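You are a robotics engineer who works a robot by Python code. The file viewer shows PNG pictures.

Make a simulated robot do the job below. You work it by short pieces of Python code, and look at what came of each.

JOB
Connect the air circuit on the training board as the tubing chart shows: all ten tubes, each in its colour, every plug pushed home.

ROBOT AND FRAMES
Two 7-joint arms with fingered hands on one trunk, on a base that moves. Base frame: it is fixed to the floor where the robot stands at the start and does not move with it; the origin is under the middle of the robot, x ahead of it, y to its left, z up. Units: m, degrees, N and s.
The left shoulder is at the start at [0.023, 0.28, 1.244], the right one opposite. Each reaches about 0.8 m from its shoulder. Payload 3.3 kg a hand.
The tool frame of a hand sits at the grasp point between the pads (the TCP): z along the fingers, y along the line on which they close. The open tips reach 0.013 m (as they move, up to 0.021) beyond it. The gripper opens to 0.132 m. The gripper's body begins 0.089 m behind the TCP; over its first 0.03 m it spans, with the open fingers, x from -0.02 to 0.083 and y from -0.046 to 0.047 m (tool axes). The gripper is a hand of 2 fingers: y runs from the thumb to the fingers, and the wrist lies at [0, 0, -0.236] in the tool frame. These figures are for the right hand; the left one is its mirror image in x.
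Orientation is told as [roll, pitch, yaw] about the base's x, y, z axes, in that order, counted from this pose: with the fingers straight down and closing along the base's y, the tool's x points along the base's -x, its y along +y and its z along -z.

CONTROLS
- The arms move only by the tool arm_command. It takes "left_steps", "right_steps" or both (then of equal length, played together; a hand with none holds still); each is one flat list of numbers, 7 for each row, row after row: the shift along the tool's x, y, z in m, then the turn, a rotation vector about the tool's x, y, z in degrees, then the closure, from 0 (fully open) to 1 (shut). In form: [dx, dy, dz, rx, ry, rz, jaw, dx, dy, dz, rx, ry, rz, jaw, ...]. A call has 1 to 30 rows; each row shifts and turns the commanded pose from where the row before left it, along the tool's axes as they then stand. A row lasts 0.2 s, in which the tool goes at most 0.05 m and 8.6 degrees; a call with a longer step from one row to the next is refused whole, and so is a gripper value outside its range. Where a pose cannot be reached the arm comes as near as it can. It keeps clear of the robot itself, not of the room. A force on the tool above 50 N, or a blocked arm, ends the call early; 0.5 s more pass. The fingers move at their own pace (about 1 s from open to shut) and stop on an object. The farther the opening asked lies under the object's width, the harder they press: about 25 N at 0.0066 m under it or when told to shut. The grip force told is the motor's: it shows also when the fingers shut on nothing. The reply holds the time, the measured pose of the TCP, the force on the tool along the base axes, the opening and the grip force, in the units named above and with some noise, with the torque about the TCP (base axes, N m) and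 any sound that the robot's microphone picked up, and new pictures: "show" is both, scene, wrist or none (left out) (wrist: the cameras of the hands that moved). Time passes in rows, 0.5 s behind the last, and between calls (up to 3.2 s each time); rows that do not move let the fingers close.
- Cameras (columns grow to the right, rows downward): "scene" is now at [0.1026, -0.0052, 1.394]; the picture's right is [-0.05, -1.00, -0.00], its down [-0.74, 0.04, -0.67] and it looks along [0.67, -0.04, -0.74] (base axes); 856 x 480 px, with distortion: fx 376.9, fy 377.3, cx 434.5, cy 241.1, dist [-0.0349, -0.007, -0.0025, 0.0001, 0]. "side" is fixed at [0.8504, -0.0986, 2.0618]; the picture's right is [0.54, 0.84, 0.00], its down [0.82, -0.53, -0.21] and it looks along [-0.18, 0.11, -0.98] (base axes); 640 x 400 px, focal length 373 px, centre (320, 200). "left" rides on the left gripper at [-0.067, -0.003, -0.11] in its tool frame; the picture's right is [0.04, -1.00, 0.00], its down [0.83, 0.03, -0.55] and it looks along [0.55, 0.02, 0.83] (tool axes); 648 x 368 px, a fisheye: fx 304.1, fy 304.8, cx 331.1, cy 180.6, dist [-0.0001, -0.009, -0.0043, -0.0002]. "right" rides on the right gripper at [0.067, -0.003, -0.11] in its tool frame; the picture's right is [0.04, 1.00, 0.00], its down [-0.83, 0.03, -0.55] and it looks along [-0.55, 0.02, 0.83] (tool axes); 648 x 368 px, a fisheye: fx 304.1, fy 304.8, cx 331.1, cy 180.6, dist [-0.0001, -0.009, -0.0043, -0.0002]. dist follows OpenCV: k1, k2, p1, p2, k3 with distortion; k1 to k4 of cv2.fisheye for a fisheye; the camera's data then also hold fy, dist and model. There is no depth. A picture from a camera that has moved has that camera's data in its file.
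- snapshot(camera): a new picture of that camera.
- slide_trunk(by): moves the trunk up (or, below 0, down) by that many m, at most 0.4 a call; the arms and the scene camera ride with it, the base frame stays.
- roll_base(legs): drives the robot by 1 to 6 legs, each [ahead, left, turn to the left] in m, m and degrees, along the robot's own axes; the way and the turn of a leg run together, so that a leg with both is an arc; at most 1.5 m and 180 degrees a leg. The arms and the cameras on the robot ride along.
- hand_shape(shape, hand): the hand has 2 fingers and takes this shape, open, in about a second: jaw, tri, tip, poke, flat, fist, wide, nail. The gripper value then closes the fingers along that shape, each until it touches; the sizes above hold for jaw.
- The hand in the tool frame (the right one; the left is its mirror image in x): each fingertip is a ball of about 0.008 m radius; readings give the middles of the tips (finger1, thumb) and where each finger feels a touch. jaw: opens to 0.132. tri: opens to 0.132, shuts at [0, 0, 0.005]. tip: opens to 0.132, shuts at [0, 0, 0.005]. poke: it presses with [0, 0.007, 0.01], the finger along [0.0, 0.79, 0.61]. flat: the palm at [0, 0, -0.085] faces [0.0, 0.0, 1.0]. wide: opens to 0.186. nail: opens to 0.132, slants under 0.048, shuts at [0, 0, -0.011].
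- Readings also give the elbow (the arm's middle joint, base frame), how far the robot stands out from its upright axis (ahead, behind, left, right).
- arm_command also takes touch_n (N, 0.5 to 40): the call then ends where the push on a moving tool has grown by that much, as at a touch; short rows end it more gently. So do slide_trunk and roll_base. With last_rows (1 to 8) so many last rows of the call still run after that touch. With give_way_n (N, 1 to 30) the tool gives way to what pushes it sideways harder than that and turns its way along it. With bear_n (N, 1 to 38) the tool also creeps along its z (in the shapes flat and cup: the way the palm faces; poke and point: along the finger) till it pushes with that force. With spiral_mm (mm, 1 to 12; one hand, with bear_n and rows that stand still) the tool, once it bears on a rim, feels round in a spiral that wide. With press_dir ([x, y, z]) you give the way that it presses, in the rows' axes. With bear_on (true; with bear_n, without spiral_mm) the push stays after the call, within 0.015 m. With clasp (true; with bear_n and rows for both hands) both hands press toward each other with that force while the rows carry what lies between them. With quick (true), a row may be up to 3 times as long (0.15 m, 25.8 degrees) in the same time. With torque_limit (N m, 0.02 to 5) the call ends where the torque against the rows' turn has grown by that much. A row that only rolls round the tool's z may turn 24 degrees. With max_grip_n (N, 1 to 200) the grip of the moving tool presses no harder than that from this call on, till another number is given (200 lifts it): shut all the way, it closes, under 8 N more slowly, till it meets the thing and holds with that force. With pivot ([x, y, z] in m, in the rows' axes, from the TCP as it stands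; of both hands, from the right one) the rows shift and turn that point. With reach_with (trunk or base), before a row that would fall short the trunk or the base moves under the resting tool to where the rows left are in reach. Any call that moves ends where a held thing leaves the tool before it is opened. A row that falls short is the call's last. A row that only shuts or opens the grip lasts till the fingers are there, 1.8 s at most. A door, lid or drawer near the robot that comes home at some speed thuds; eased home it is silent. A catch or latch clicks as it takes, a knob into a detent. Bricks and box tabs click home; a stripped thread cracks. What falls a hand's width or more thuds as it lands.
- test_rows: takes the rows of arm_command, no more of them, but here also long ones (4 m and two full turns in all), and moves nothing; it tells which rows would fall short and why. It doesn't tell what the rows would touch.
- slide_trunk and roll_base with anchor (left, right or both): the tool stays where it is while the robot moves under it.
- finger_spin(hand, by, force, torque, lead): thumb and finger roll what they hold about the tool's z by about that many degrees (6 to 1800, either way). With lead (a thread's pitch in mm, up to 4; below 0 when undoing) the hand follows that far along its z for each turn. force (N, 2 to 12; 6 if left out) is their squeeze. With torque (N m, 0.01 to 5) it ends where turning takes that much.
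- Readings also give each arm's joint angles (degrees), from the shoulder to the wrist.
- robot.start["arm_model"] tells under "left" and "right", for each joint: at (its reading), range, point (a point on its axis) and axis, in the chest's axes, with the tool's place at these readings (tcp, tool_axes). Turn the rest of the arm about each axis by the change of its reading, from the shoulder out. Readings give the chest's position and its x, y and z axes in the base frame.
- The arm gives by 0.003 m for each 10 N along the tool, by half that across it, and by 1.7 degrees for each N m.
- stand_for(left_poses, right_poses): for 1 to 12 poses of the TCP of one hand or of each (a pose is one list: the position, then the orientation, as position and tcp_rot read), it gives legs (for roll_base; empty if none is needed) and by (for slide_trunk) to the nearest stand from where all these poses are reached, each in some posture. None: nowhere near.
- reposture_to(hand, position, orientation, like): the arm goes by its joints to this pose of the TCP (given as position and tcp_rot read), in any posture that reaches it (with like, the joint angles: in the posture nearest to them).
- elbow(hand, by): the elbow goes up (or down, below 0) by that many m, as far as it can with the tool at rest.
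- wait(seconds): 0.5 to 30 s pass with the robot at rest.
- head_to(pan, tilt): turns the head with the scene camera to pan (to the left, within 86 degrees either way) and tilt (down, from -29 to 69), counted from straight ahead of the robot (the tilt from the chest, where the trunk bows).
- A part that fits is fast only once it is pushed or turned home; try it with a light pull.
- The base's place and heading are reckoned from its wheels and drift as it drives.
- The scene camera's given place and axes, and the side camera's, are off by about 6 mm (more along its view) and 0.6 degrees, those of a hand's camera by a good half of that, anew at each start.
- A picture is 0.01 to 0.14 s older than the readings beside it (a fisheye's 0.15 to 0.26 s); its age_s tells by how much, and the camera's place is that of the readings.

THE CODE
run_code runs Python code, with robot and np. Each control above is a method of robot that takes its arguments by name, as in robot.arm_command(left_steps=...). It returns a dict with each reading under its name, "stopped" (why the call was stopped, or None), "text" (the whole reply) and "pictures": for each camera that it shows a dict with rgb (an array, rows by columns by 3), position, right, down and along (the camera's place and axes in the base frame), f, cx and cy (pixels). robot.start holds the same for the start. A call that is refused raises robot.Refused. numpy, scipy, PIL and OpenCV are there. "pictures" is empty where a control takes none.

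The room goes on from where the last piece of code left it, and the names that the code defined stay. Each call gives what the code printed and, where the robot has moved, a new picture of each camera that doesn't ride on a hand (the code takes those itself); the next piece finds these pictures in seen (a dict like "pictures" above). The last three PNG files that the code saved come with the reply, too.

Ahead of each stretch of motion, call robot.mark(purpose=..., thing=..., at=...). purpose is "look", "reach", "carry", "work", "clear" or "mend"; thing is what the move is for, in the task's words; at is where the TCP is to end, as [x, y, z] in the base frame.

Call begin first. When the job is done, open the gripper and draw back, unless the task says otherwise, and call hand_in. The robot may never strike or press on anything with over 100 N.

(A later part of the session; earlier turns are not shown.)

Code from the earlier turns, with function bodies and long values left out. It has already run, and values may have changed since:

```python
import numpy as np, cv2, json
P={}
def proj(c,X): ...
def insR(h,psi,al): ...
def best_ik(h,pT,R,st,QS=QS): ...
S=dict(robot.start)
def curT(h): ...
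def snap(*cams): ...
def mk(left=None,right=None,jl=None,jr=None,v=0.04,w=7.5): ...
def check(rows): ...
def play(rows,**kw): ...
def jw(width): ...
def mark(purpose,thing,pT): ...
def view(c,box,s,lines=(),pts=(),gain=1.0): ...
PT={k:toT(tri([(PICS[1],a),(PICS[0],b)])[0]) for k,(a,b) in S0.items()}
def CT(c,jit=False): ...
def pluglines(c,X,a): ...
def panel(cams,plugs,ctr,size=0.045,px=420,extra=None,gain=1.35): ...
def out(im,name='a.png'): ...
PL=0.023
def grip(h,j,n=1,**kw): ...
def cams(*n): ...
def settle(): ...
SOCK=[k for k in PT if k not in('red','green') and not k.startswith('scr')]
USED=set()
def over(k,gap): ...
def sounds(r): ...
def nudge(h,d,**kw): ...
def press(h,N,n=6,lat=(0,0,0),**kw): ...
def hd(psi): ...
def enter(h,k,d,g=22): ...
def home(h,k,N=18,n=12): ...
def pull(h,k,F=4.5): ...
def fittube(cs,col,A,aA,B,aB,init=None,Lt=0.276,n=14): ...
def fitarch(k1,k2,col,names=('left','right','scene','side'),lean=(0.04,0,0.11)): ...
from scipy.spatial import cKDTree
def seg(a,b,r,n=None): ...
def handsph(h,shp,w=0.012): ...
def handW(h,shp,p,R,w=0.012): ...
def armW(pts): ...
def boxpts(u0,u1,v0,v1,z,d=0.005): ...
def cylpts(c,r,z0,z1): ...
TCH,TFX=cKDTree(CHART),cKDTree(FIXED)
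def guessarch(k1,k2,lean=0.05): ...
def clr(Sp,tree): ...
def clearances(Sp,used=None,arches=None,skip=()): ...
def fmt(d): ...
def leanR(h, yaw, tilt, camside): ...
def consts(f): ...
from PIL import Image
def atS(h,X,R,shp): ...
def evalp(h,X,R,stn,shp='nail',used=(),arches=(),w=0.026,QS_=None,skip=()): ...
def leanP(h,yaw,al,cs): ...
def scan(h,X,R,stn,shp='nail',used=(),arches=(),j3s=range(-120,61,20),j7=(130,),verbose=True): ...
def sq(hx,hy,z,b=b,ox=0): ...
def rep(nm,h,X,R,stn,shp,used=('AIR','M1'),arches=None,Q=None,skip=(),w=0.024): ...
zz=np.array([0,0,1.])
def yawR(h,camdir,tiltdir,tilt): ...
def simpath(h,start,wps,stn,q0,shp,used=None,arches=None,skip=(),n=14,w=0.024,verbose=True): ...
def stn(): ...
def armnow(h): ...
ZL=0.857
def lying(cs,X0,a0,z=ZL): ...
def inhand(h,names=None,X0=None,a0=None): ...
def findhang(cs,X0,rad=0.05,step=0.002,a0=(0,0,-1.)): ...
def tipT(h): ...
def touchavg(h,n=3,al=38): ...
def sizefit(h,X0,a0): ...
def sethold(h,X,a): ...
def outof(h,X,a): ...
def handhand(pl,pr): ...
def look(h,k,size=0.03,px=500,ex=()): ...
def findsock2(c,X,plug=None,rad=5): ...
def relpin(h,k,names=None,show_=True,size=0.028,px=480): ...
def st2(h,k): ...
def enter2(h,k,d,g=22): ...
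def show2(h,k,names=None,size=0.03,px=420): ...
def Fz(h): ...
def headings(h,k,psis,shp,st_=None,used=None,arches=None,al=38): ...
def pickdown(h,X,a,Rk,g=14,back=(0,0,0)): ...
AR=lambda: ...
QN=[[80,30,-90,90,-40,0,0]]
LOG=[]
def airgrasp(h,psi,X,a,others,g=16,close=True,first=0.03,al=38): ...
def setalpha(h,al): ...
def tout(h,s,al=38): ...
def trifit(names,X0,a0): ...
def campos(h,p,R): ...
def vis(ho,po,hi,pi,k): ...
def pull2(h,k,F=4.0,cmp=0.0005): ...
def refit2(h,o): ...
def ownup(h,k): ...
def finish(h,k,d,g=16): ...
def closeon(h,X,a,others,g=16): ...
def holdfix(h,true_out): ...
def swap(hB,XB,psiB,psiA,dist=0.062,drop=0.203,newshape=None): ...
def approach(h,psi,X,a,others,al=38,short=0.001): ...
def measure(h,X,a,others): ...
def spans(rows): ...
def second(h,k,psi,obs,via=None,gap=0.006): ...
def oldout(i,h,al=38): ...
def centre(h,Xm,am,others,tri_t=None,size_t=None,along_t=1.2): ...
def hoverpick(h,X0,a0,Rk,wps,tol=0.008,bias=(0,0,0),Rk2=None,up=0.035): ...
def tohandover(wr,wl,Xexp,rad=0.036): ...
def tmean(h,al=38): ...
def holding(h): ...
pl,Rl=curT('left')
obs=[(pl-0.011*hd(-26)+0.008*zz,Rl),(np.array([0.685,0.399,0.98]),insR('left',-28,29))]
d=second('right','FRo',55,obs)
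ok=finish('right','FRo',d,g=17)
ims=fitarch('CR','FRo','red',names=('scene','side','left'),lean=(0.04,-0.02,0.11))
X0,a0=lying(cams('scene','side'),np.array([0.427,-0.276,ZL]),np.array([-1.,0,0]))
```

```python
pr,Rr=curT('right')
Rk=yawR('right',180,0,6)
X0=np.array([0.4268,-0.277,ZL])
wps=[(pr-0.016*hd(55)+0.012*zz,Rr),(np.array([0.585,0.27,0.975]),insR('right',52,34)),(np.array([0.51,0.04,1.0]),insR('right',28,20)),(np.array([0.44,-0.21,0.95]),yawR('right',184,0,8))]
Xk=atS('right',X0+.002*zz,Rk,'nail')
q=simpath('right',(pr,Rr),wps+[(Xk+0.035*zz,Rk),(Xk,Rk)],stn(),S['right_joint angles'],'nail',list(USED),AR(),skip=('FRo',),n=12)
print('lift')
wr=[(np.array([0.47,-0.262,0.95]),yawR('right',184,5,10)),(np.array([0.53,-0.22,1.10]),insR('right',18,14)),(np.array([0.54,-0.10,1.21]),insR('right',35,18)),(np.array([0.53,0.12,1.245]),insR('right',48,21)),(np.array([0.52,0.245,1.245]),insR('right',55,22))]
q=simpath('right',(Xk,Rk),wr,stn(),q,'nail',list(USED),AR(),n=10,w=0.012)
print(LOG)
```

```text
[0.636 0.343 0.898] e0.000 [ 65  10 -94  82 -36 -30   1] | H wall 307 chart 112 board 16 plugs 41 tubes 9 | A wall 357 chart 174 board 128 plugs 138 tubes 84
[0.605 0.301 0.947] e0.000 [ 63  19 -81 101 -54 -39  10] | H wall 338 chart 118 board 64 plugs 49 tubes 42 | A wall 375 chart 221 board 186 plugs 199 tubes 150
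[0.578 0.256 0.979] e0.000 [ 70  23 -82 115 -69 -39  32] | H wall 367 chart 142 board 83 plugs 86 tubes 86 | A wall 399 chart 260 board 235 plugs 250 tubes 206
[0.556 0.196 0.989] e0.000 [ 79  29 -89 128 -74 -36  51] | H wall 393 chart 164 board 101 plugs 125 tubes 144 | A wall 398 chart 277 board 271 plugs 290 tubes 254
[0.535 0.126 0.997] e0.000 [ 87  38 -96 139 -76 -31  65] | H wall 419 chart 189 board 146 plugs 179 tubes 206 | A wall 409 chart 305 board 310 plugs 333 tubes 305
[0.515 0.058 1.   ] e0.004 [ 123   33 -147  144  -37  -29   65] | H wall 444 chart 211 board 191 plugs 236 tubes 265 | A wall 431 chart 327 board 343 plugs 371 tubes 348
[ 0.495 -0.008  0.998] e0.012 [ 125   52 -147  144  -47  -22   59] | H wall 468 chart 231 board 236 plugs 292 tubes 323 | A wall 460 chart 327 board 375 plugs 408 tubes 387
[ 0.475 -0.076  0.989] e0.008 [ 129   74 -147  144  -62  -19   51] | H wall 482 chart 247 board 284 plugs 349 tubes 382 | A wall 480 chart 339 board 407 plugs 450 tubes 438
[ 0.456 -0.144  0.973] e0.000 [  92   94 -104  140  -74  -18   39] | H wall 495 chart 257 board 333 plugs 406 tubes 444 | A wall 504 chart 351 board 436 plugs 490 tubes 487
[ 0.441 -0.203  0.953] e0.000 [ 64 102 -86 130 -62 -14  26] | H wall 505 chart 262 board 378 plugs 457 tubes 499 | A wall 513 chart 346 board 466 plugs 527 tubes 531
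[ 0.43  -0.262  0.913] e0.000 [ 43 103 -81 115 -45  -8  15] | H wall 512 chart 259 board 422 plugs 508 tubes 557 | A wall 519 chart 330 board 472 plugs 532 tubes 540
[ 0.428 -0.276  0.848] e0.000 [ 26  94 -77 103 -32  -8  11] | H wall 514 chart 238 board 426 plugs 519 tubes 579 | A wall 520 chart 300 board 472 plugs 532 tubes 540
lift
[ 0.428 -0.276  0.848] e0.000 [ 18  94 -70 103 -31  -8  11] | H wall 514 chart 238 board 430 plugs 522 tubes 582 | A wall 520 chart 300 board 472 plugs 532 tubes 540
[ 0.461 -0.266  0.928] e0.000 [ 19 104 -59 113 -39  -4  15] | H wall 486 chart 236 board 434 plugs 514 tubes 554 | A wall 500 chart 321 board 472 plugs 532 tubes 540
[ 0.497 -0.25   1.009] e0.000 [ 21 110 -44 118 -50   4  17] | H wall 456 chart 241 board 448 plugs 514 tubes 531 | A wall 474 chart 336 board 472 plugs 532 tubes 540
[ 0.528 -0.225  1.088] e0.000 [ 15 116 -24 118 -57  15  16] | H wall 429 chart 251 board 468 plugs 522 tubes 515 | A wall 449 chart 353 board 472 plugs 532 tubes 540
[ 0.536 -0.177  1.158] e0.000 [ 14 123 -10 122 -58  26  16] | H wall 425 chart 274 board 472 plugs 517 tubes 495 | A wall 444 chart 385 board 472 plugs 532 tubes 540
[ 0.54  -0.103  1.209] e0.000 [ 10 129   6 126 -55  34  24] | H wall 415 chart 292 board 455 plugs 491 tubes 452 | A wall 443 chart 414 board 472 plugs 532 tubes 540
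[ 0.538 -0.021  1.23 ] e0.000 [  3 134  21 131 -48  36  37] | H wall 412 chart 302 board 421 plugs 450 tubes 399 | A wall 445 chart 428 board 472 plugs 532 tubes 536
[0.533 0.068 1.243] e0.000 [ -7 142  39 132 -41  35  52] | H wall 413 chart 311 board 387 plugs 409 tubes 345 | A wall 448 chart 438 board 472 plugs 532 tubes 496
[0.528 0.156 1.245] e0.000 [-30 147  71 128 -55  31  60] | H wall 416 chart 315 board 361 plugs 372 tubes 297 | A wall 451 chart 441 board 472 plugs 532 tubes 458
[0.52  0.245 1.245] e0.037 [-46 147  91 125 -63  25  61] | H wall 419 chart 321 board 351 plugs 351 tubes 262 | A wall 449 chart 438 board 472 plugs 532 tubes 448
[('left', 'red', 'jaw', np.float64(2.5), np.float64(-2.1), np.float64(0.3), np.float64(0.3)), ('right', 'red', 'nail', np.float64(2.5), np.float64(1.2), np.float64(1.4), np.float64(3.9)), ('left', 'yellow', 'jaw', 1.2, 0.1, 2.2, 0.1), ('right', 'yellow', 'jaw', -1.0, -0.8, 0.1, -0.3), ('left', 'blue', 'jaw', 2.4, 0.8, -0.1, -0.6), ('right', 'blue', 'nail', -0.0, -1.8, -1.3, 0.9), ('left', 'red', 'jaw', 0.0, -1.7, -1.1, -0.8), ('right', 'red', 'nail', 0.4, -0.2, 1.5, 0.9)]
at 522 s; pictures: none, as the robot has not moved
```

```python
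pr,Rr=curT('right')
wps=[(pr-0.016*hd(55)+0.012*zz,Rr),(np.array([0.595,0.275,0.972]),insR('right',52,32)),(np.array([0.565,0.05,0.965]),insR('right',26,13)),(np.array([0.46,-0.215,0.93]),yawR('right',184,0,7))]
q=simpath('right',(pr,Rr),wps+[(Xk+0.035*zz,Rk),(Xk,Rk)],stn(),S['right_joint angles'],'nail',list(USED),AR(),skip=('FRo',),n=12)
rows=mk(right=wps+[(Xk+0.035*zz,Rk)],jr=jw(0.024),v=0.035,w=8); r=check(rows)
```

```text
[0.636 0.343 0.898] e0.000 [ 65  10 -94  82 -36 -30   1] | H wall 307 chart 112 board 16 plugs 41 tubes 9 | A wall 357 chart 174 board 128 plugs 138 tubes 84
[0.608 0.302 0.951] e0.000 [ 65  18 -82 100 -56 -38  12] | H wall 335 chart 118 board 68 plugs 52 tubes 39 | A wall 371 chart 221 board 190 plugs 203 tubes 149
[0.59  0.255 0.972] e0.000 [ 71  21 -82 109 -70 -35  32] | H wall 354 chart 129 board 77 plugs 80 tubes 81 | A wall 384 chart 248 board 231 plugs 245 tubes 190
[0.582 0.191 0.971] e0.000 [ 78  27 -88 116 -75 -30  45] | H wall 366 chart 132 board 87 plugs 115 tubes 129 | A wall 390 chart 254 board 253 plugs 272 tubes 221
[0.575 0.118 0.968] e0.000 [ 82  36 -92 121 -76 -24  53] | H wall 378 chart 141 board 124 plugs 167 tubes 184 | A wall 391 chart 255 board 280 plugs 305 tubes 257
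[0.565 0.049 0.965] e0.000 [ 84  46 -95 124 -77 -20  56] | H wall 391 chart 151 board 171 plugs 221 tubes 236 | A wall 392 chart 255 board 308 plugs 338 tubes 297
[ 0.547 -0.015  0.961] e0.000 [ 83  57 -94 127 -79 -18  55] | H wall 403 chart 168 board 218 plugs 274 tubes 294 | A wall 402 chart 263 board 341 plugs 375 tubes 342
[ 0.523 -0.079  0.955] e0.000 [ 76  70 -88 129 -79 -18  48] | H wall 425 chart 188 board 268 plugs 330 tubes 358 | A wall 422 chart 277 board 378 plugs 417 tubes 397
[ 0.494 -0.143  0.946] e0.000 [ 60  84 -75 128 -74 -18  37] | H wall 451 chart 210 board 320 plugs 390 tubes 425 | A wall 451 chart 296 board 417 plugs 465 tubes 456
[ 0.467 -0.201  0.934] e0.000 [ 43  95 -68 123 -60 -14  26] | H wall 477 chart 230 board 369 plugs 446 tubes 487 | A wall 482 chart 312 board 453 plugs 511 tubes 512
[ 0.436 -0.26   0.907] e0.000 [ 29 101 -70 114 -42  -8  16] | H wall 506 chart 252 board 420 plugs 505 tubes 554 | A wall 513 chart 322 board 472 plugs 532 tubes 540
[ 0.428 -0.276  0.848] e0.000 [ 17  94 -69 103 -31  -8  11] | H wall 514 chart 238 board 426 plugs 519 tubes 579 | A wall 520 chart 300 board 472 plugs 532 tubes 540
22 rows: every row is in reach
right fingertips at the last pose, as now bent (base frame): [[0.372, -0.354, 0.894], [0.367, -0.377, 0.893]]
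at 522 s; pictures: scene, side
```

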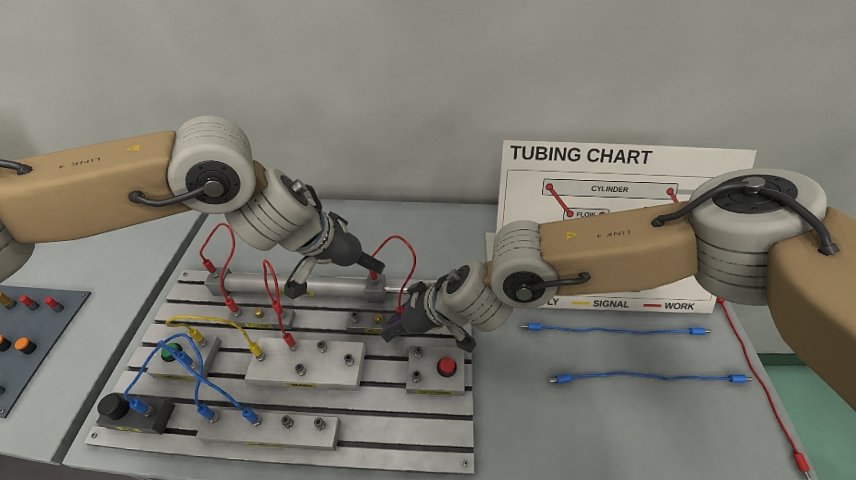

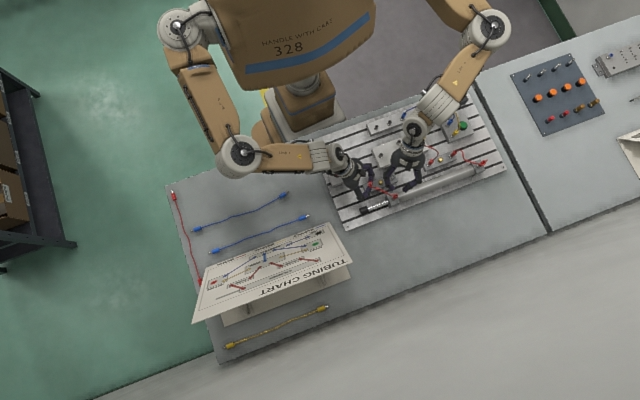

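```python
mark('clear','red plug',wps[0][0]); grip('right',jw(0.022),n=1)
rows=mk(right=wps+[(Xk+0.035*zz,Rk)],jr=jw(0.024),v=0.035,w=8)
mark('reach','red tube on the table',Xk); play(rows); settle(); snap('right','scene')
X,a=lying(cams('right'),X0,np.array([-1.,0,0])); print('plug',X,a,'tips',tipT('right'),S['right_joint angles'])
c=CT(P['right'])
out(view(c,(0,0,648,368),1.6,pluglines(c,X,a)+[proj(c,np.array([[0.373,-0.295,0.851],[0.45,-0.295,0.851],[0.55,-0.295,0.851]]))]))
```

```text
plug [ 0.43   -0.2734  0.857 ] [-1.     -0.0089 -0.0001] tips [ 0.4315 -0.2782  0.8953] [91.8, 101.6, -124.2, 107.5, -52.6, -10.5, 7.2]
at 529 s; pictures: scene, side, a.png
```

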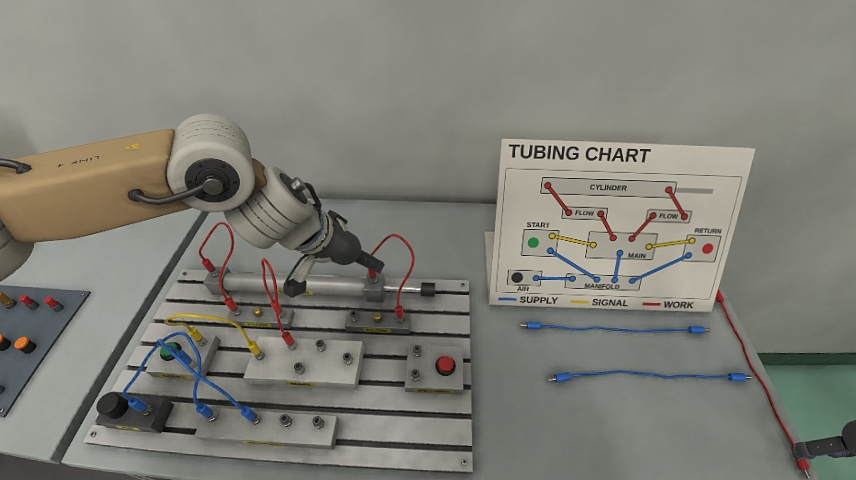

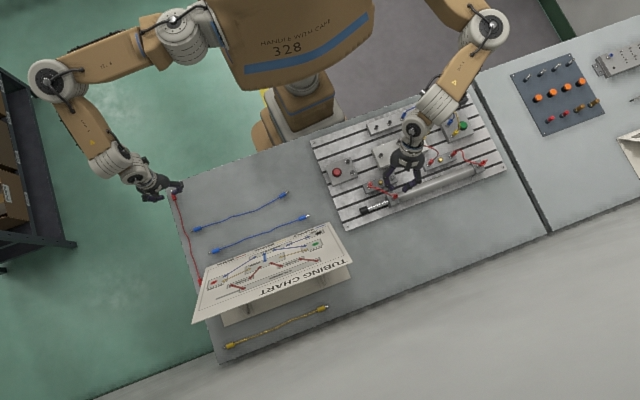

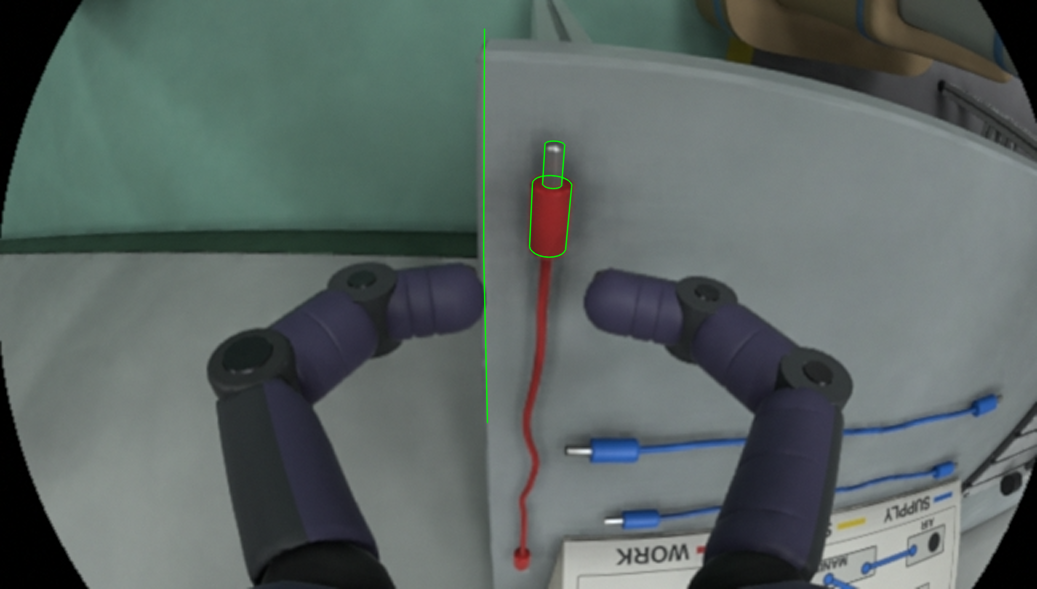

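```python
ok=pickdown('right',X+np.array([0,0.0007,0]),a,Rk,back=(0.002,0.003,0)); print(ok,tout('right',S,90))
```

```text
clear wall 511 chart 235 board 422 plugs 514 tubes 574
STOP stopped in row 6 (right hand): the force on the tool changed by as much as was asked; the commanded pose now lies on the row's line, as far along as the tool got
right t 531.8 w 0.0242 g 0.1 tips [[0.0004, 0.0202, -0.0108], [-0.0001, -0.0201, -0.0105]] touch [[0.0055, 0.0154, -0.0034], [0.0045, -0.0149, -0.003]] F [0.2, -0.2, 1.9] T [ 0.4311 -0.2703  0.8468]
plug-tips along -0.1 side -3.3
right t 533.5 w 0.01 g 6.2 tips [[0.0003, 0.011, -0.0121], [0.0004, -0.0142, -0.0123]] touch [[-0.0001, 0.0061, -0.0115], [0.001, -0.0078, -0.0092]] F [-0.06, -0.04, 1.02] T [ 0.4319 -0.27    0.8459]
right t 535.8 w 0.0077 g 13.6 tips [[-0.0004, 0.0098, -0.0116], [-0.0004, -0.0127, -0.0123]] touch [[-0.0002, 0.005, -0.0108], [0.0001, -0.0078, -0.0093]] F [-0.02, -0.15, 0.06] T [ 0.434  -0.2676  0.8601]
right plug vs tips mm: out -4.0 along 7.9 side -0.5 | alpha 105.2 side -0.6
True out [0.8 3. ] al [0.2 0.5] apart 22.5 g 13.6
at 536 s; pictures: scene, side, a.png
```

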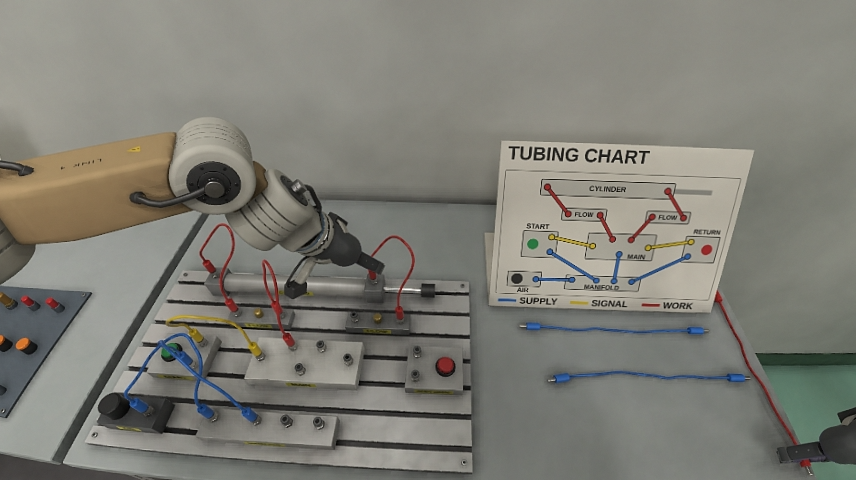

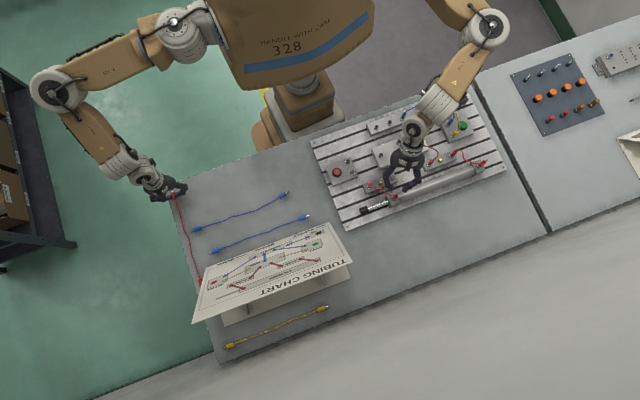

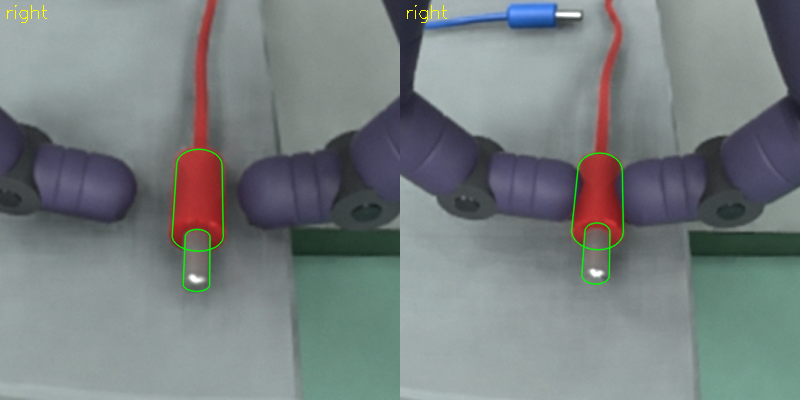

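```python
print(stn(), QN)
```

```text
(np.float64(0.19249987494655363), np.float64(0.2657072018546284), np.float64(5.315056332165154), 1.3154) [[80, 30, -90, 90, -40, 0, 0]]
at 536 s; pictures: none, as the robot has not moved
```

```python
def ideal(h,k,psi,gap=0.006,shp=None):
    R=insR(h,psi,38); return atS(h,over(k,gap),R,shp or ('nail' if h=='right' else 'jaw')),R
def plugsph(X): return np.array([[*(X+[0,0,-s]),r] for s,r in ((-0.03,0.002),(-0.02,0.002),(-0.008,0.006),(0,0.006),(0.008,0.006),(0.015,0.003),(0.022,0.003))])
def obsearch(ho,shpo,hold,hi,shpi,pi,k,st_,near,used=None,arches=None,N=4000,psis=None,top=6,seed=0,wn=1.0):
    used=list(USED) if used is None else used; arches=AR() if arches is None else arches
    rg=np.random.default_rng(seed); Hi=handW(hi,shpi,*pi,0.012); Ci=campos(hi,*pi)
    bi=np.arctan2(*(PT[k]-Ci)[1::-1])
    pl=np.vstack([np.c_[cylpts(PT[j],0.0,PT[j][2]-0.01,PT[j][2]+(PL if j in used else 0)),] for j in SOCK if j!=k]); 
    St=np.vstack([np.c_[pl,np.full(len(pl),0.006)]]+[np.c_[a_,np.full(len(a_),0.002)] for a_ in arches])
    pls=[cylpts(PT[j],0.006,PT[j][2]-0.015,PT[j][2]+(PL+0.004 if j in used else 0)) for j in SOCK]
    TP=cKDTree(np.vstack(pls)); TA=cKDTree(np.vstack(arches))
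    res=[]; psis=psis or ((-60,30) if ho=='left' else (20,100))
    def los(C,Sp,dzs):
        o=[]
        for dz in dzs:
            d=PT[k]+dz*zz-C; L_=np.linalg.norm(d); d/=L_; w=Sp[:,:3]-C; t=np.clip(w@d,0,L_-0.007)
            o.append((np.linalg.norm(w-t[:,None]*d,axis=1)-Sp[:,3]).min())
        return min(o)
    for i in range(N):
        psi=rg.uniform(*psis); al=38 if hold else rg.uniform(22,48); R=insR(ho,psi,al)
        X=PT[k]+[rg.uniform(-0.14,0.08),rg.uniform(-0.15,0.15),rg.uniform(0.05,0.16)]; p=atS(ho,X,R,shpo); C=campos(ho,p,R)
        d=PT[k]+0.005*zz-C; L_=np.linalg.norm(d); d/=L_; s=-1 if ho=='right' else 1
        ax=R@np.array([s*0.55,0.02,0.83]); dn=R@np.array([s*0.83,0.03,-0.55]); th=np.arccos(d@ax); vy=th*(d@dn)/max(np.sin(th),1e-6)
        if abs(np.degrees(vy))>28 or np.degrees(th)>45 or L_>0.27 or d[2]<-0.8: continue
        sn=abs(np.sin(np.arctan2(d[1],d[0])-bi))
        if sn<0.6: continue
        Ho=handW(ho,shpo,p,R,0.012 if hold else 0.022)
        if hold: Ho=np.vstack([Ho,plugsph(X)])
        hh=(np.linalg.norm(Ho[:,None,:3]-Hi[None,:,:3],axis=2)-Ho[:,3,None]-Hi[None,:,3]).min()
        if hh<0.022: continue
        cl=min(clr(Ho,TP),clr(Ho,TA)-0.002,clr(Ho,TFX))
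        if cl<0.018: continue
        v1=los(C,Ho[np.linalg.norm(Ho[:,:3]-C,axis=1)>0.06],(0,0.012,0.022)); v2=los(C,Hi,(0,0.008)); v3=los(C,St,(0,0.01))
        if v1<0.007 or v2<0.002 or v3<0.004: continue
        res.append((sn/L_*0.2-wn*np.linalg.norm(X-near)*2+min(cl,0.03)*8+min(hh,0.04)*5+min(v1,0.015)*10,X,psi,al,p,R,L_,np.degrees(np.arctan2(d[1],d[0])),np.degrees(np.arcsin(-d[2])),hh,cl,v1,v2,v3))
    res.sort(key=lambda r:-r[0]); o=[]
    for r in res[:40]:
        q,e,_,pts=best_ik(ho,r[4],r[5],st_,QN)
        if e>0.002 or q[3]>132: continue
        ca=clearances(armW(pts),used,arches)
        if min(ca['tubes'],ca['chart'])<0.02: continue
        print('X',r[1].round(3),'psi %.0f al %.0f'%r[2:4],'dist %.2f bear %.0f dep %.0f'%r[6:9],'hh %.0f cl %.0f vis %.0f %.0f %.0f'%tuple(x*1e3 for x in r[9:]),np.round(q).astype(int)); o.append(r)
        if len(o)>=top: break
    print(len(res),'candidates'); return o
N3=stn()
for st_ in (N3,(0.14,0.29,15,1.315)):
    print('stand',np.round(st_,2))
    print('right observes FRi'); o1=obsearch('right','nail',True,'left','jaw',ideal('left','FRi',-8),'FRi',st_,over('MArr',0.05),top=4)
    print('left observes MArr'); o2=obsearch('left','jaw',False,'right','nail',ideal('right','MArr',82),'MArr',st_,over('FRi',0.05),used=list(USED)+['FRi'],arches=AR()+[guessarch('FRi','MArr',0.03)],top=4)
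    headings('left','FRi',[-10,0],'jaw',st_); headings('right','MArr',[75,85],'nail',st_)
```

```text
stand [0.19 0.27 5.32 1.32]
right observes FRi
X [0.521 0.352 0.961] psi 95 al 38 dist 0.23 bear 61 dep 25 hh 28 cl 52 vis 20 8 35 [ 67  14 -87  95 -51 -12 -22]
X [0.52  0.363 0.954] psi 91 al 38 dist 0.22 bear 57 dep 24 hh 23 cl 48 vis 17 8 39 [ 65  12 -86  94 -50 -18 -19]
X [0.55  0.328 1.003] psi 98 al 38 dist 0.25 bear 72 dep 33 hh 41 cl 35 vis 25 4 25 [ 77  18 -89  95 -52  -1 -21]
X [0.516 0.34  0.965] psi 92 al 38 dist 0.24 bear 60 dep 25 hh 43 cl 52 vis 17 8 36 [ 67  16 -86 100 -51 -16 -17]
65 candidates
left observes MArr
110 candidates
left FRi -10 e0.000 [ 52  26 -77 103 -49 -61  25] | H board 14 plugs 36 tubes 25 | A tubes 80 chart 335
left FRi 0 e0.000 [ 51  20 -74  99 -63 -69  42] | H board 14 plugs 31 tubes 34 | A tubes 85 chart 320
right MArr 75 e0.000 [ 57 -10 -79  61 -43 -26 -27] | H board 21 plugs 15 tubes 38 | A tubes 78 chart 212
right MArr 85 e0.000 [ 61 -11 -82  54 -46 -14 -34] | H board 21 plugs 19 tubes 41 | A tubes 58 chart 199
stand [ 0.14  0.29 15.    1.32]
right observes FRi
X [0.521 0.352 0.961] psi 95 al 38 dist 0.23 bear 61 dep 25 hh 28 cl 52 vis 20 8 35 [ 66  29 -83  99 -50 -10 -23]
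X [0.52  0.363 0.954] psi 91 al 38 dist 0.22 bear 57 dep 24 hh 23 cl 48 vis 17 8 39 [ 64  28 -82  99 -49 -15 -20]
X [0.55  0.328 1.003] psi 98 al 38 dist 0.25 bear 72 dep 33 hh 41 cl 35 vis 25 4 25 [ 76  34 -86  98 -52   1 -23]
X [0.516 0.34  0.965] psi 92 al 38 dist 0.24 bear 60 dep 25 hh 43 cl 52 vis 17 8 36 [ 66  32 -83 105 -50 -13 -19]
65 candidates
left observes MArr
X [0.473 0.387 0.961] psi -32 al 48 dist 0.22 bear 0 dep 21 hh 27 cl 63 vis 25 7 11 [ 41  29 -75 123 -31 -58 -14]
X [0.458 0.373 0.969] psi -43 al 42 dist 0.23 bear -0 dep 26 hh 37 cl 75 vis 32 3 10 [ 60  25 -85 123 -51 -47  11]
X [0.507 0.486 1.012] psi -18 al 48 dist 0.24 bear -21 dep 33 hh 34 cl 42 vis 33 5 9 [ 64  38 -82 130 -51 -56  27]
X [0.527 0.475 1.011] psi -37 al 47 dist 0.22 bear -34 dep 37 hh 24 cl 36 vis 33 5 9 [ 61  42 -75 119 -44 -31  -1]
110 candidates
left FRi -10 e0.000 [ 56   6 -76  74 -40 -50   4] | H board 14 plugs 36 tubes 25 | A tubes 82 chart 335
left FRi 0 e0.000 [ 56   2 -76  72 -41 -58  13] | H board 14 plugs 31 tubes 34 | A tubes 96 chart 320
right MArr 75 e0.000 [ 59   6 -78  70 -43 -24 -22] | H board 21 plugs 15 tubes 38 | A tubes 78 chart 214
right MArr 85 e0.000 [ 62   6 -80  64 -45 -13 -30] | H board 21 plugs 19 tubes 41 | A tubes 58 chart 200
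at 536 s; pictures: none, as the robot has not moved
```

```python
wr=[(np.array([0.445,-0.268,0.93]),yawR('right',181,0,8)),(np.array([0.485,-0.27,1.02]),yawR('right',183,3,11)),(np.array([0.545,-0.265,1.15]),insR('right',10,16)),(np.array([0.58,-0.10,1.23]),insR('right',30,20)),(np.array([0.575,0.19,1.245]),insR('right',55,22))]
Xexp=np.array([0.625,0.235,1.002])
Rw=insR('left',-24,38)
wl=[(np.array([0.665,0.408,1.02]),insR('left',-26,31)),(np.array([0.615,0.39,1.045]),insR('left',-24,35)),(np.array([0.575,0.33,1.03]),Rw),(atS('left',Xexp-0.065*hd(-24),Rw,'jaw'),Rw)]
q=simpath('left',curT('left'),wl,stn(),S['left_joint angles'],'jaw',list(USED),AR(),n=8,w=0.022)
rows=mk(right=wr,left=wl,v=0.026,w=6.5); check(rows); spans(rows)
```

```text
[0.685 0.396 0.981] e0.000 [ 77  20 -83  86 -64 -27  23] | H wall 281 chart 203 board 68 plugs 27 tubes 13 | A wall 339 chart 312 board 238 plugs 199 tubes 97
[0.67  0.407 1.014] e0.000 [ 79  23 -80  95 -70 -29  31] | H wall 297 chart 226 board 100 plugs 62 tubes 34 | A wall 358 chart 343 board 267 plugs 226 tubes 126
[0.644 0.403 1.035] e0.000 [ 82  25 -82 107 -74 -31  44] | H wall 323 chart 239 board 125 plugs 90 tubes 55 | A wall 391 chart 368 board 284 plugs 246 tubes 153
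[0.613 0.388 1.045] e0.000 [ 87  23 -88 117 -75 -34  59] | H wall 354 chart 245 board 141 plugs 112 tubes 65 | A wall 428 chart 389 board 289 plugs 259 tubes 178
[0.59  0.362 1.039] e0.000 [ 90  17 -94 121 -75 -38  71] | H wall 377 chart 237 board 137 plugs 112 tubes 64 | A wall 441 chart 391 board 282 plugs 256 tubes 193
[0.575 0.329 1.03 ] e0.000 [ 92   8 -99 120 -75 -41  80] | H wall 392 chart 223 board 129 plugs 103 tubes 61 | A wall 432 chart 384 board 271 plugs 256 tubes 207
[0.567 0.297 1.019] e0.000 [  92    1 -102  116  -75  -42   84] | H wall 400 chart 207 board 111 plugs 100 tubes 61 | A wall 429 chart 371 board 263 plugs 251 tubes 211
[0.563 0.262 1.006] e0.000 [  89   -6 -102  109  -76  -43   83] | H wall 404 chart 189 board 96 plugs 95 tubes 73 | A wall 431 chart 355 board 258 plugs 245 tubes 206
33 rows: right hand would fall short: row 16, 17 (row 16: joint 2 at its end (1 is at the shoulder); short by 0.009 m and 1.0 degrees; another posture of the arm reaches the last pose; with reach_with the robot looks for a place from which the rows are in reach)
left fingertips at the last pose, as now bent (base frame): [[0.599, 0.122, 1.001], [0.619, 0.153, 1.002]]
right fingertips at the last pose, as now bent (base frame): [[0.595, 0.07, 1.254], [0.611, 0.053, 1.254]]
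span [719, 718, 716, 714, 711, 707, 701, 695, 689, 684, 679, 675, 670, 659, 638, 614, 588, 562, 536, 509, 481, 453, 427, 401, 375, 351, 329, 308, 290, 274, 261, 253, 250] min hh 0.127
at 536 s; pictures: scene, side
```

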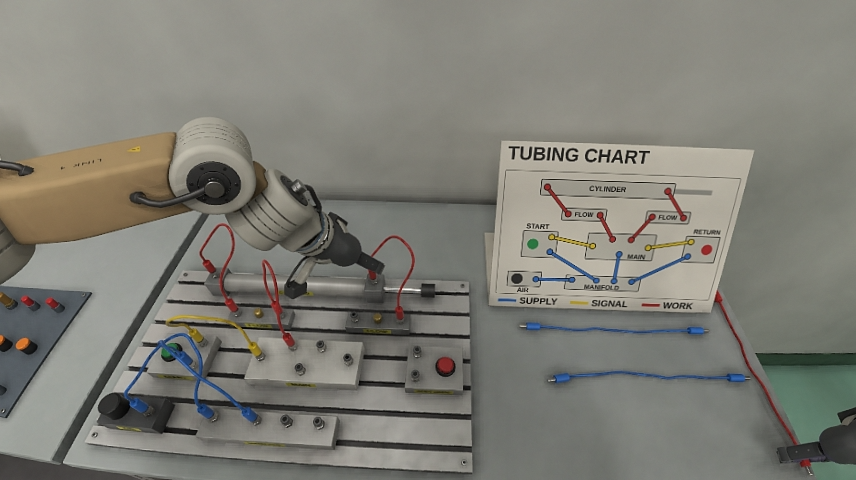

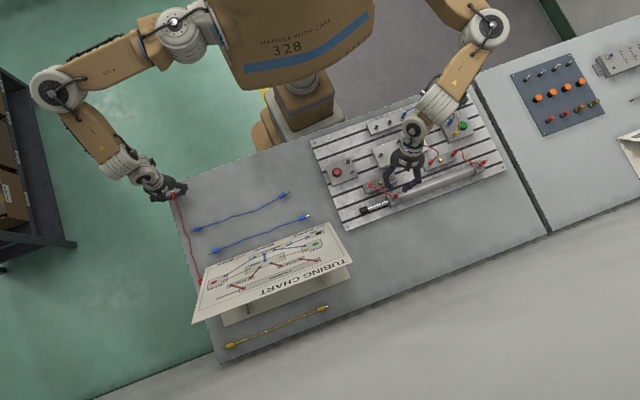

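```python
print(S['right_joint angles'],S['right_elbow'] if 'right_elbow' in S else [k for k in S if 'elbow' in k])
print([ (j['range']) for j in robot.start['arm_model']['right']['joints']] if 'joints' in robot.start['arm_model']['right'] else robot.start['arm_model']['right'])
w0=wr[:3]
V={'low':[(np.array([0.60,-0.10,1.175]),insR('right',30,22)),(np.array([0.60,0.08,1.19]),insR('right',48,24)),(np.array([0.59,0.17,1.24]),insR('right',55,24))],
'fwd':[(np.array([0.60,-0.12,1.20]),insR('right',30,22)),(np.array([0.60,0.10,1.235]),insR('right',55,24))],
'tilt':[(np.array([0.59,-0.10,1.20]),insR('right',30,26)),(np.array([0.59,0.15,1.235]),insR('right',55,30))],
}
for n,w_ in V.items():
    print(n); rows=mk(right=w0+w_,v=0.026,w=6.5); check(rows)
    simpath('right',curT('right'),w0+w_,stn(),S['right_joint angles'],'nail',list(USED),AR(),n=9,w=0.012)
```

```text
[82.5, 96.5, -125.2, 106.4, -41.7, -11.4, 10.0] [0.1903, -0.3553, 1.3012]
{'at': [140.9, 25.47, -97.17, 115.61, -83.58, 46.82, 89.98], 'range': [[-66.0, 170.0], [-23.0, 147.0], [-147.0, 147.0], [2.0, 144.0], [-84.0, 84.0], [-115.0, 115.0], [-172.0, 172.0]], 'point': [[0.0157, -0.2134, 0.001], [0.0157, -0.2795, 0.0011], [0.0652, -0.317, 0.0625], [0.1911, -0.3792, 0.2129], [0.2267, -0.1825, 0.219], [0.2793, -0.1826, 0.1717], [0.2804, -0.1826, 0.1167]], 'axis': [[0.0, -1.0, 0.0006], [0.7783, -0.0004, -0.6279], [0.5669, -0.4297, 0.7029], [-0.7385, 0.1131, 0.6647], [0.669, -0.0003, 0.7433], [0.0012, 1.0, -0.0007], [0.0208, -0.0008, -0.9998]], 'slides': [False, False, False, False, False, False, False], 'tcp': [0.2842, -0.1828, -0.0646], 'tool_axes': [[-0.9998, 0.0009, -0.0208], [0.0009, 1.0, -0.0007], [0.0208, -0.0008, -0.9998]]}
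low
32 rows: right hand would fall short: row 16 (row 16: joint 2 at its end (1 is at the shoulder); short by 0.008 m and 1.0 degrees; another posture of the arm reaches the last pose; with reach_with the robot looks for a place from which the rows are in reach)
right fingertips at the last pose, as now bent (base frame): [[0.606, 0.047, 1.249], [0.622, 0.03, 1.249]]
[ 0.434 -0.268  0.86 ] e0.000 [  55   95 -101  106  -38  -10   11] | H wall 508 chart 238 board 423 plugs 513 tubes 571 | A wall 515 chart 301 board 473 plugs 533 tubes 541
[ 0.452 -0.268  0.953] e0.000 [ 45 105 -74 116 -51  -4  15] | H wall 494 chart 253 board 443 plugs 521 tubes 557 | A wall 506 chart 339 board 474 plugs 533 tubes 541
[ 0.494 -0.27   1.042] e0.000 [ 35 110 -47 116 -62   7  17] | H wall 458 chart 261 board 479 plugs 542 tubes 551 | A wall 477 chart 356 board 474 plugs 533 tubes 541
[ 0.536 -0.266  1.139] e0.000 [ 18 119 -22 109 -63  22  16] | H wall 423 chart 273 board 529 plugs 579 tubes 559 | A wall 448 chart 379 board 474 plugs 533 tubes 541
[ 0.574 -0.219  1.164] e0.000 [  9 121  -9 110 -58  25  16] | H wall 391 chart 248 board 507 plugs 554 tubes 521 | A wall 421 chart 368 board 474 plugs 533 tubes 541
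[ 0.6   -0.106  1.174] e0.000 [ -5 126   9 120 -48  24  27] | H wall 363 chart 227 board 431 plugs 470 tubes 424 | A wall 400 chart 355 board 474 plugs 533 tubes 540
[ 0.6   -0.009  1.181] e0.000 [-15 133  23 126 -41  22  35] | H wall 353 chart 225 board 374 plugs 405 tubes 347 | A wall 395 chart 355 board 474 plugs 533 tubes 483
[0.6   0.086 1.191] e0.000 [-25 143  38 124 -37  22  42] | H wall 346 chart 226 board 334 plugs 357 tubes 280 | A wall 387 chart 355 board 474 plugs 518 tubes 432
[0.59 0.17 1.24] e0.000 [-50 147  86 113 -71  23  40] | H wall 350 chart 256 board 353 plugs 359 tubes 262 | A wall 388 chart 390 board 474 plugs 530 tubes 430
fwd
29 rows: every row is in reach
right fingertips at the last pose, as now bent (base frame): [[0.601, -0.024, 1.244], [0.617, -0.04, 1.244]]
[ 0.434 -0.268  0.86 ] e0.000 [  55   95 -101  106  -38  -10   11] | H wall 508 chart 238 board 423 plugs 513 tubes 571 | A wall 515 chart 301 board 473 plugs 533 tubes 541
[ 0.449 -0.268  0.944] e0.000 [ 44 105 -76 115 -49  -5  15] | H wall 497 chart 253 board 440 plugs 520 tubes 558 | A wall 509 chart 336 board 474 plugs 533 tubes 541
[ 0.487 -0.27   1.024] e0.000 [ 36 109 -52 116 -59   5  17] | H wall 464 chart 259 board 471 plugs 537 tubes 551 | A wall 482 chart 352 board 474 plugs 533 tubes 541
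[ 0.524 -0.268  1.112] e0.000 [ 22 117 -27 112 -63  18  17] | H wall 433 chart 270 board 514 plugs 567 tubes 555 | A wall 456 chart 372 board 474 plugs 533 tubes 541
[ 0.56  -0.251  1.165] e0.000 [ 13 122 -15 107 -60  27  13] | H wall 403 chart 263 board 532 plugs 580 tubes 551 | A wall 432 chart 379 board 474 plugs 533 tubes 541
[ 0.595 -0.162  1.191] e0.000 [  2 125   1 113 -54  29  20] | H wall 372 chart 242 board 483 plugs 523 tubes 480 | A wall 405 chart 371 board 474 plugs 533 tubes 541
[ 0.6   -0.075  1.21 ] e0.000 [ -4 130  14 119 -48  30  26] | H wall 357 chart 241 board 436 plugs 471 tubes 414 | A wall 398 chart 377 board 474 plugs 533 tubes 541
[0.6   0.011 1.225] e0.000 [-13 137  27 121 -42  32  32] | H wall 348 chart 244 board 400 plugs 427 tubes 356 | A wall 389 chart 381 board 474 plugs 533 tubes 503
[0.6   0.1   1.235] e0.000 [-22 145  41 118 -38  32  36] | H wall 340 chart 245 board 369 plugs 388 tubes 299 | A wall 378 chart 380 board 474 plugs 533 tubes 459
tilt
31 rows: every row is in reach
right fingertips at the last pose, as now bent (base frame): [[0.601, 0.027, 1.243], [0.617, 0.01, 1.243]]
[ 0.434 -0.268  0.86 ] e0.000 [  55   95 -101  106  -38  -10   11] | H wall 508 chart 238 board 423 plugs 513 tubes 571 | A wall 515 chart 301 board 473 plugs 533 tubes 541
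[ 0.451 -0.268  0.949] e0.000 [ 45 105 -75 116 -50  -5  15] | H wall 495 chart 253 board 442 plugs 520 tubes 557 | A wall 507 chart 338 board 474 plugs 533 tubes 541
[ 0.491 -0.27   1.034] e0.000 [ 36 110 -49 116 -61   6  17] | H wall 460 chart 260 board 476 plugs 540 tubes 551 | A wall 479 chart 354 board 474 plugs 533 tubes 541
[ 0.532 -0.267  1.128] e0.000 [ 19 118 -23 110 -63  21  16] | H wall 425 chart 270 board 523 plugs 573 tubes 557 | A wall 449 chart 374 board 474 plugs 533 tubes 541
[ 0.565 -0.234  1.172] e0.000 [ 14 121 -13 109 -60  26  14] | H wall 402 chart 261 board 523 plugs 571 tubes 539 | A wall 433 chart 382 board 474 plugs 533 tubes 541
[ 0.588 -0.129  1.195] e0.000 [  7 123   2 121 -52  25  24] | H wall 379 chart 249 board 460 plugs 499 tubes 454 | A wall 423 chart 383 board 474 plugs 533 tubes 541
[ 0.59  -0.036  1.212] e0.000 [ -1 128  15 128 -43  24  33] | H wall 369 chart 251 board 413 plugs 446 tubes 386 | A wall 422 chart 390 board 474 plugs 533 tubes 528
[0.59  0.056 1.226] e0.000 [-12 137  30 128 -36  24  41] | H wall 361 chart 254 board 378 plugs 402 tubes 326 | A wall 413 chart 391 board 474 plugs 533 tubes 483
[0.59  0.15  1.235] e0.000 [-24 147  46 123 -33  23  46] | H wall 353 chart 254 board 352 plugs 364 tubes 270 | A wall 401 chart 387 board 474 plugs 530 tubes 439
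at 536 s; pictures: scene, side
```

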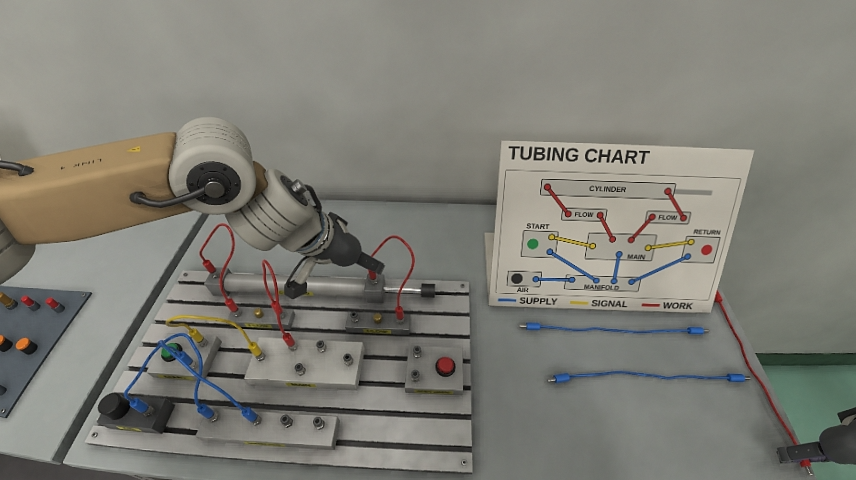

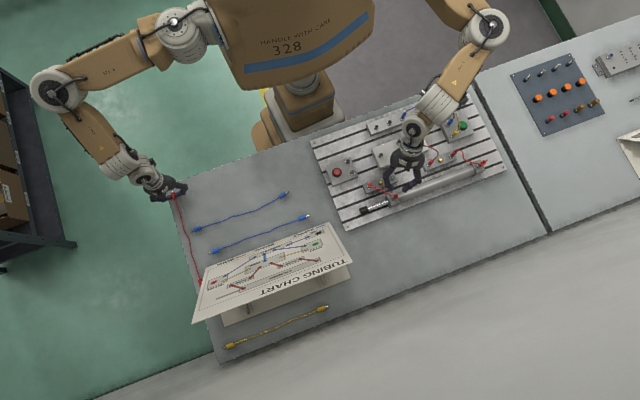

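```python
def tst(rows):
    r=robot.test_rows(**{h+'_steps':[float(x) for x in rw.ravel()] for h,rw in rows.items()}); return r['text'].split('\n')[0][:170]
tail=[(np.array([0.58,-0.10,1.22]),insR('right',30,20)),(np.array([0.575,0.19,1.245]),insR('right',55,22))]
for du,z1,til in [(0.03,0.89,6),(0.05,0.89,6),(0.05,0.92,0),(0.07,0.92,3),(0.03,0.9,-5),(0.05,0.93,-8),(0.09,0.93,0),(0.07,0.96,-10)]:
    w_=[(np.array([0.434+du,-0.266,z1]),yawR('right',181,0,til)),(np.array([0.535,-0.266,1.03]),yawR('right',183,3,max(til,0)+3)),(np.array([0.56,-0.262,1.15]),insR('right',10,12))]+tail
    rows=mk(right=w_,v=0.03,w=6.5); print(du,z1,til,len(rows['right']),tst(rows) if len(rows['right'])<=30 else 'long')
```

```text
0.03 0.89 6 29 right hand would fall short: row 28, 29 (row 28: joint 2 at its end (1 is at the shoulder); short by 0.026 m and 2.0 degrees; another posture of the arm reaches the last 
0.05 0.89 6 29 right hand would fall short: row 28, 29 (row 28: joint 2 at its end (1 is at the shoulder); short by 0.026 m and 2.0 degrees; another posture of the arm reaches the last 
0.05 0.92 0 29 right hand would fall short: row 28, 29 (row 28: joint 2 at its end (1 is at the shoulder); short by 0.026 m and 2.0 degrees; another posture of the arm reaches the last 
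0.07 0.92 3 29 right hand would fall short: row 27, 28, 29 (row 27: joint 2 at its end (1 is at the shoulder); short by 0.003 m and 0.0 degrees; another posture of the arm reaches the l
0.03 0.9 -5 29 right hand would fall short: row 28, 29 (row 28: joint 2 at its end (1 is at the shoulder); short by 0.026 m and 2.0 degrees; another posture of the arm reaches the last 
0.05 0.93 -8 29 right hand would fall short: row 28, 29 (row 28: joint 2 at its end (1 is at the shoulder); short by 0.026 m and 2.0 degrees; another posture of the arm reaches the last 
0.09 0.93 0 29 right hand would fall short: row 28, 29 (row 28: joint 2 at its end (1 is at the shoulder); short by 0.026 m and 2.0 degrees; another posture of the arm reaches the last 
0.07 0.96 -10 29 right hand would fall short: row 28, 29 (row 28: joint 2 at its end (1 is at the shoulder); short by 0.025 m and 2.0 degrees; another posture of the arm reaches the last
at 536 s; pictures: scene, side
```

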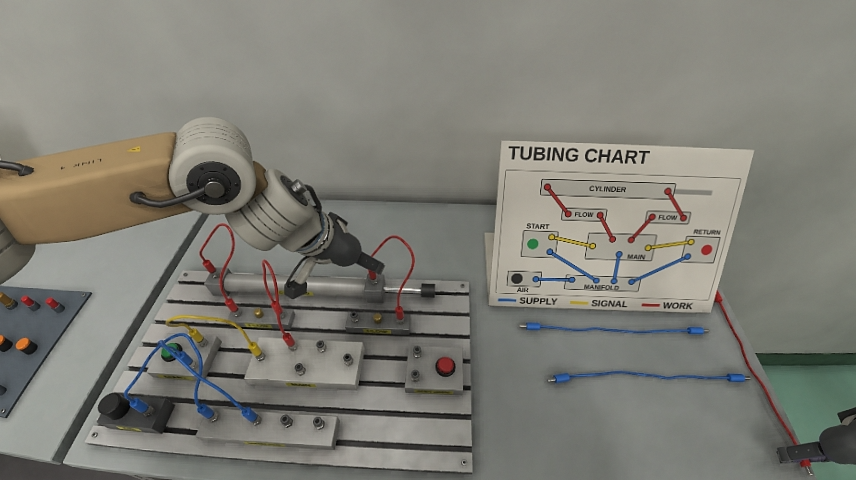

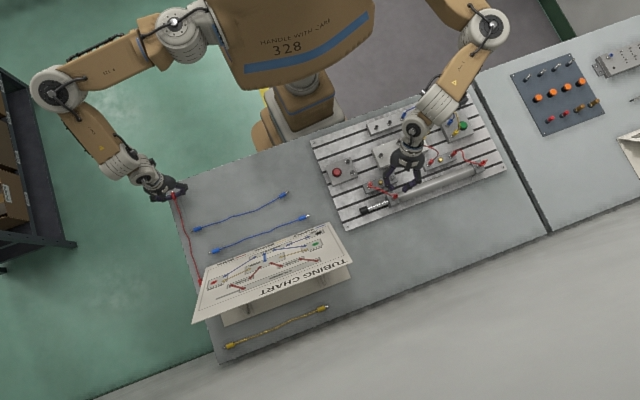

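```python
for du,z1,til,til2 in [(0.0,0.865,-15,-15),(0.02,0.87,-15,-12),(0.03,0.87,-10,-10),(0.04,0.87,-20,-15),(0.06,0.865,0,0),(0.08,0.865,-5,-5)]:
    w_=[(np.array([0.434+du,-0.266,z1]),yawR('right',181,0,til)),(np.array([0.53,-0.266,1.02]),yawR('right',183,3,til2)),(np.array([0.57,-0.262,1.15]),yawR('right',190,10,5))]+tail
    rows=mk(right=w_,v=0.042,w=7); print(du,z1,til,len(rows['right']),tst(rows) if len(rows['right'])<=30 else 'long')
```

```text
0.0 0.865 -15 25 right hand would fall short: row 10, 11, 12 (row 10: joint 3, 5 at its end (1 is at the shoulder); short by 0.02 m and 2.0 degrees; another posture of the arm reaches the
0.02 0.87 -15 24 right hand would fall short: row 10, 11, 12 (row 10: joint 3, 5 at its end (1 is at the shoulder); short by 0.042 m and 5.0 degrees; another posture of the arm reaches th
0.03 0.87 -10 23 right hand would fall short: row 22, 23 (row 22: joint 2 at its end (1 is at the shoulder); short by 0.022 m and 2.0 degrees; another posture of the arm reaches the last 
0.04 0.87 -20 25 right hand would fall short: row 10, 11, 12 (row 10: joint 3, 5 at its end (1 is at the shoulder); short by 0.02 m and 3.0 degrees; another posture of the arm reaches the
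0.06 0.865 0 22 right hand would fall short: row 21, 22 (row 21: joint 2 at its end (1 is at the shoulder); short by 0.022 m and 2.0 degrees; another posture of the arm reaches the last 
0.08 0.865 -5 23 right hand would fall short: row 8, 9, 10, 11 (row 8: joint 3, 5 at its end (1 is at the shoulder); short by 0.014 m and 1.0 degrees; another posture of the arm reaches t
at 536 s; pictures: scene, side
```

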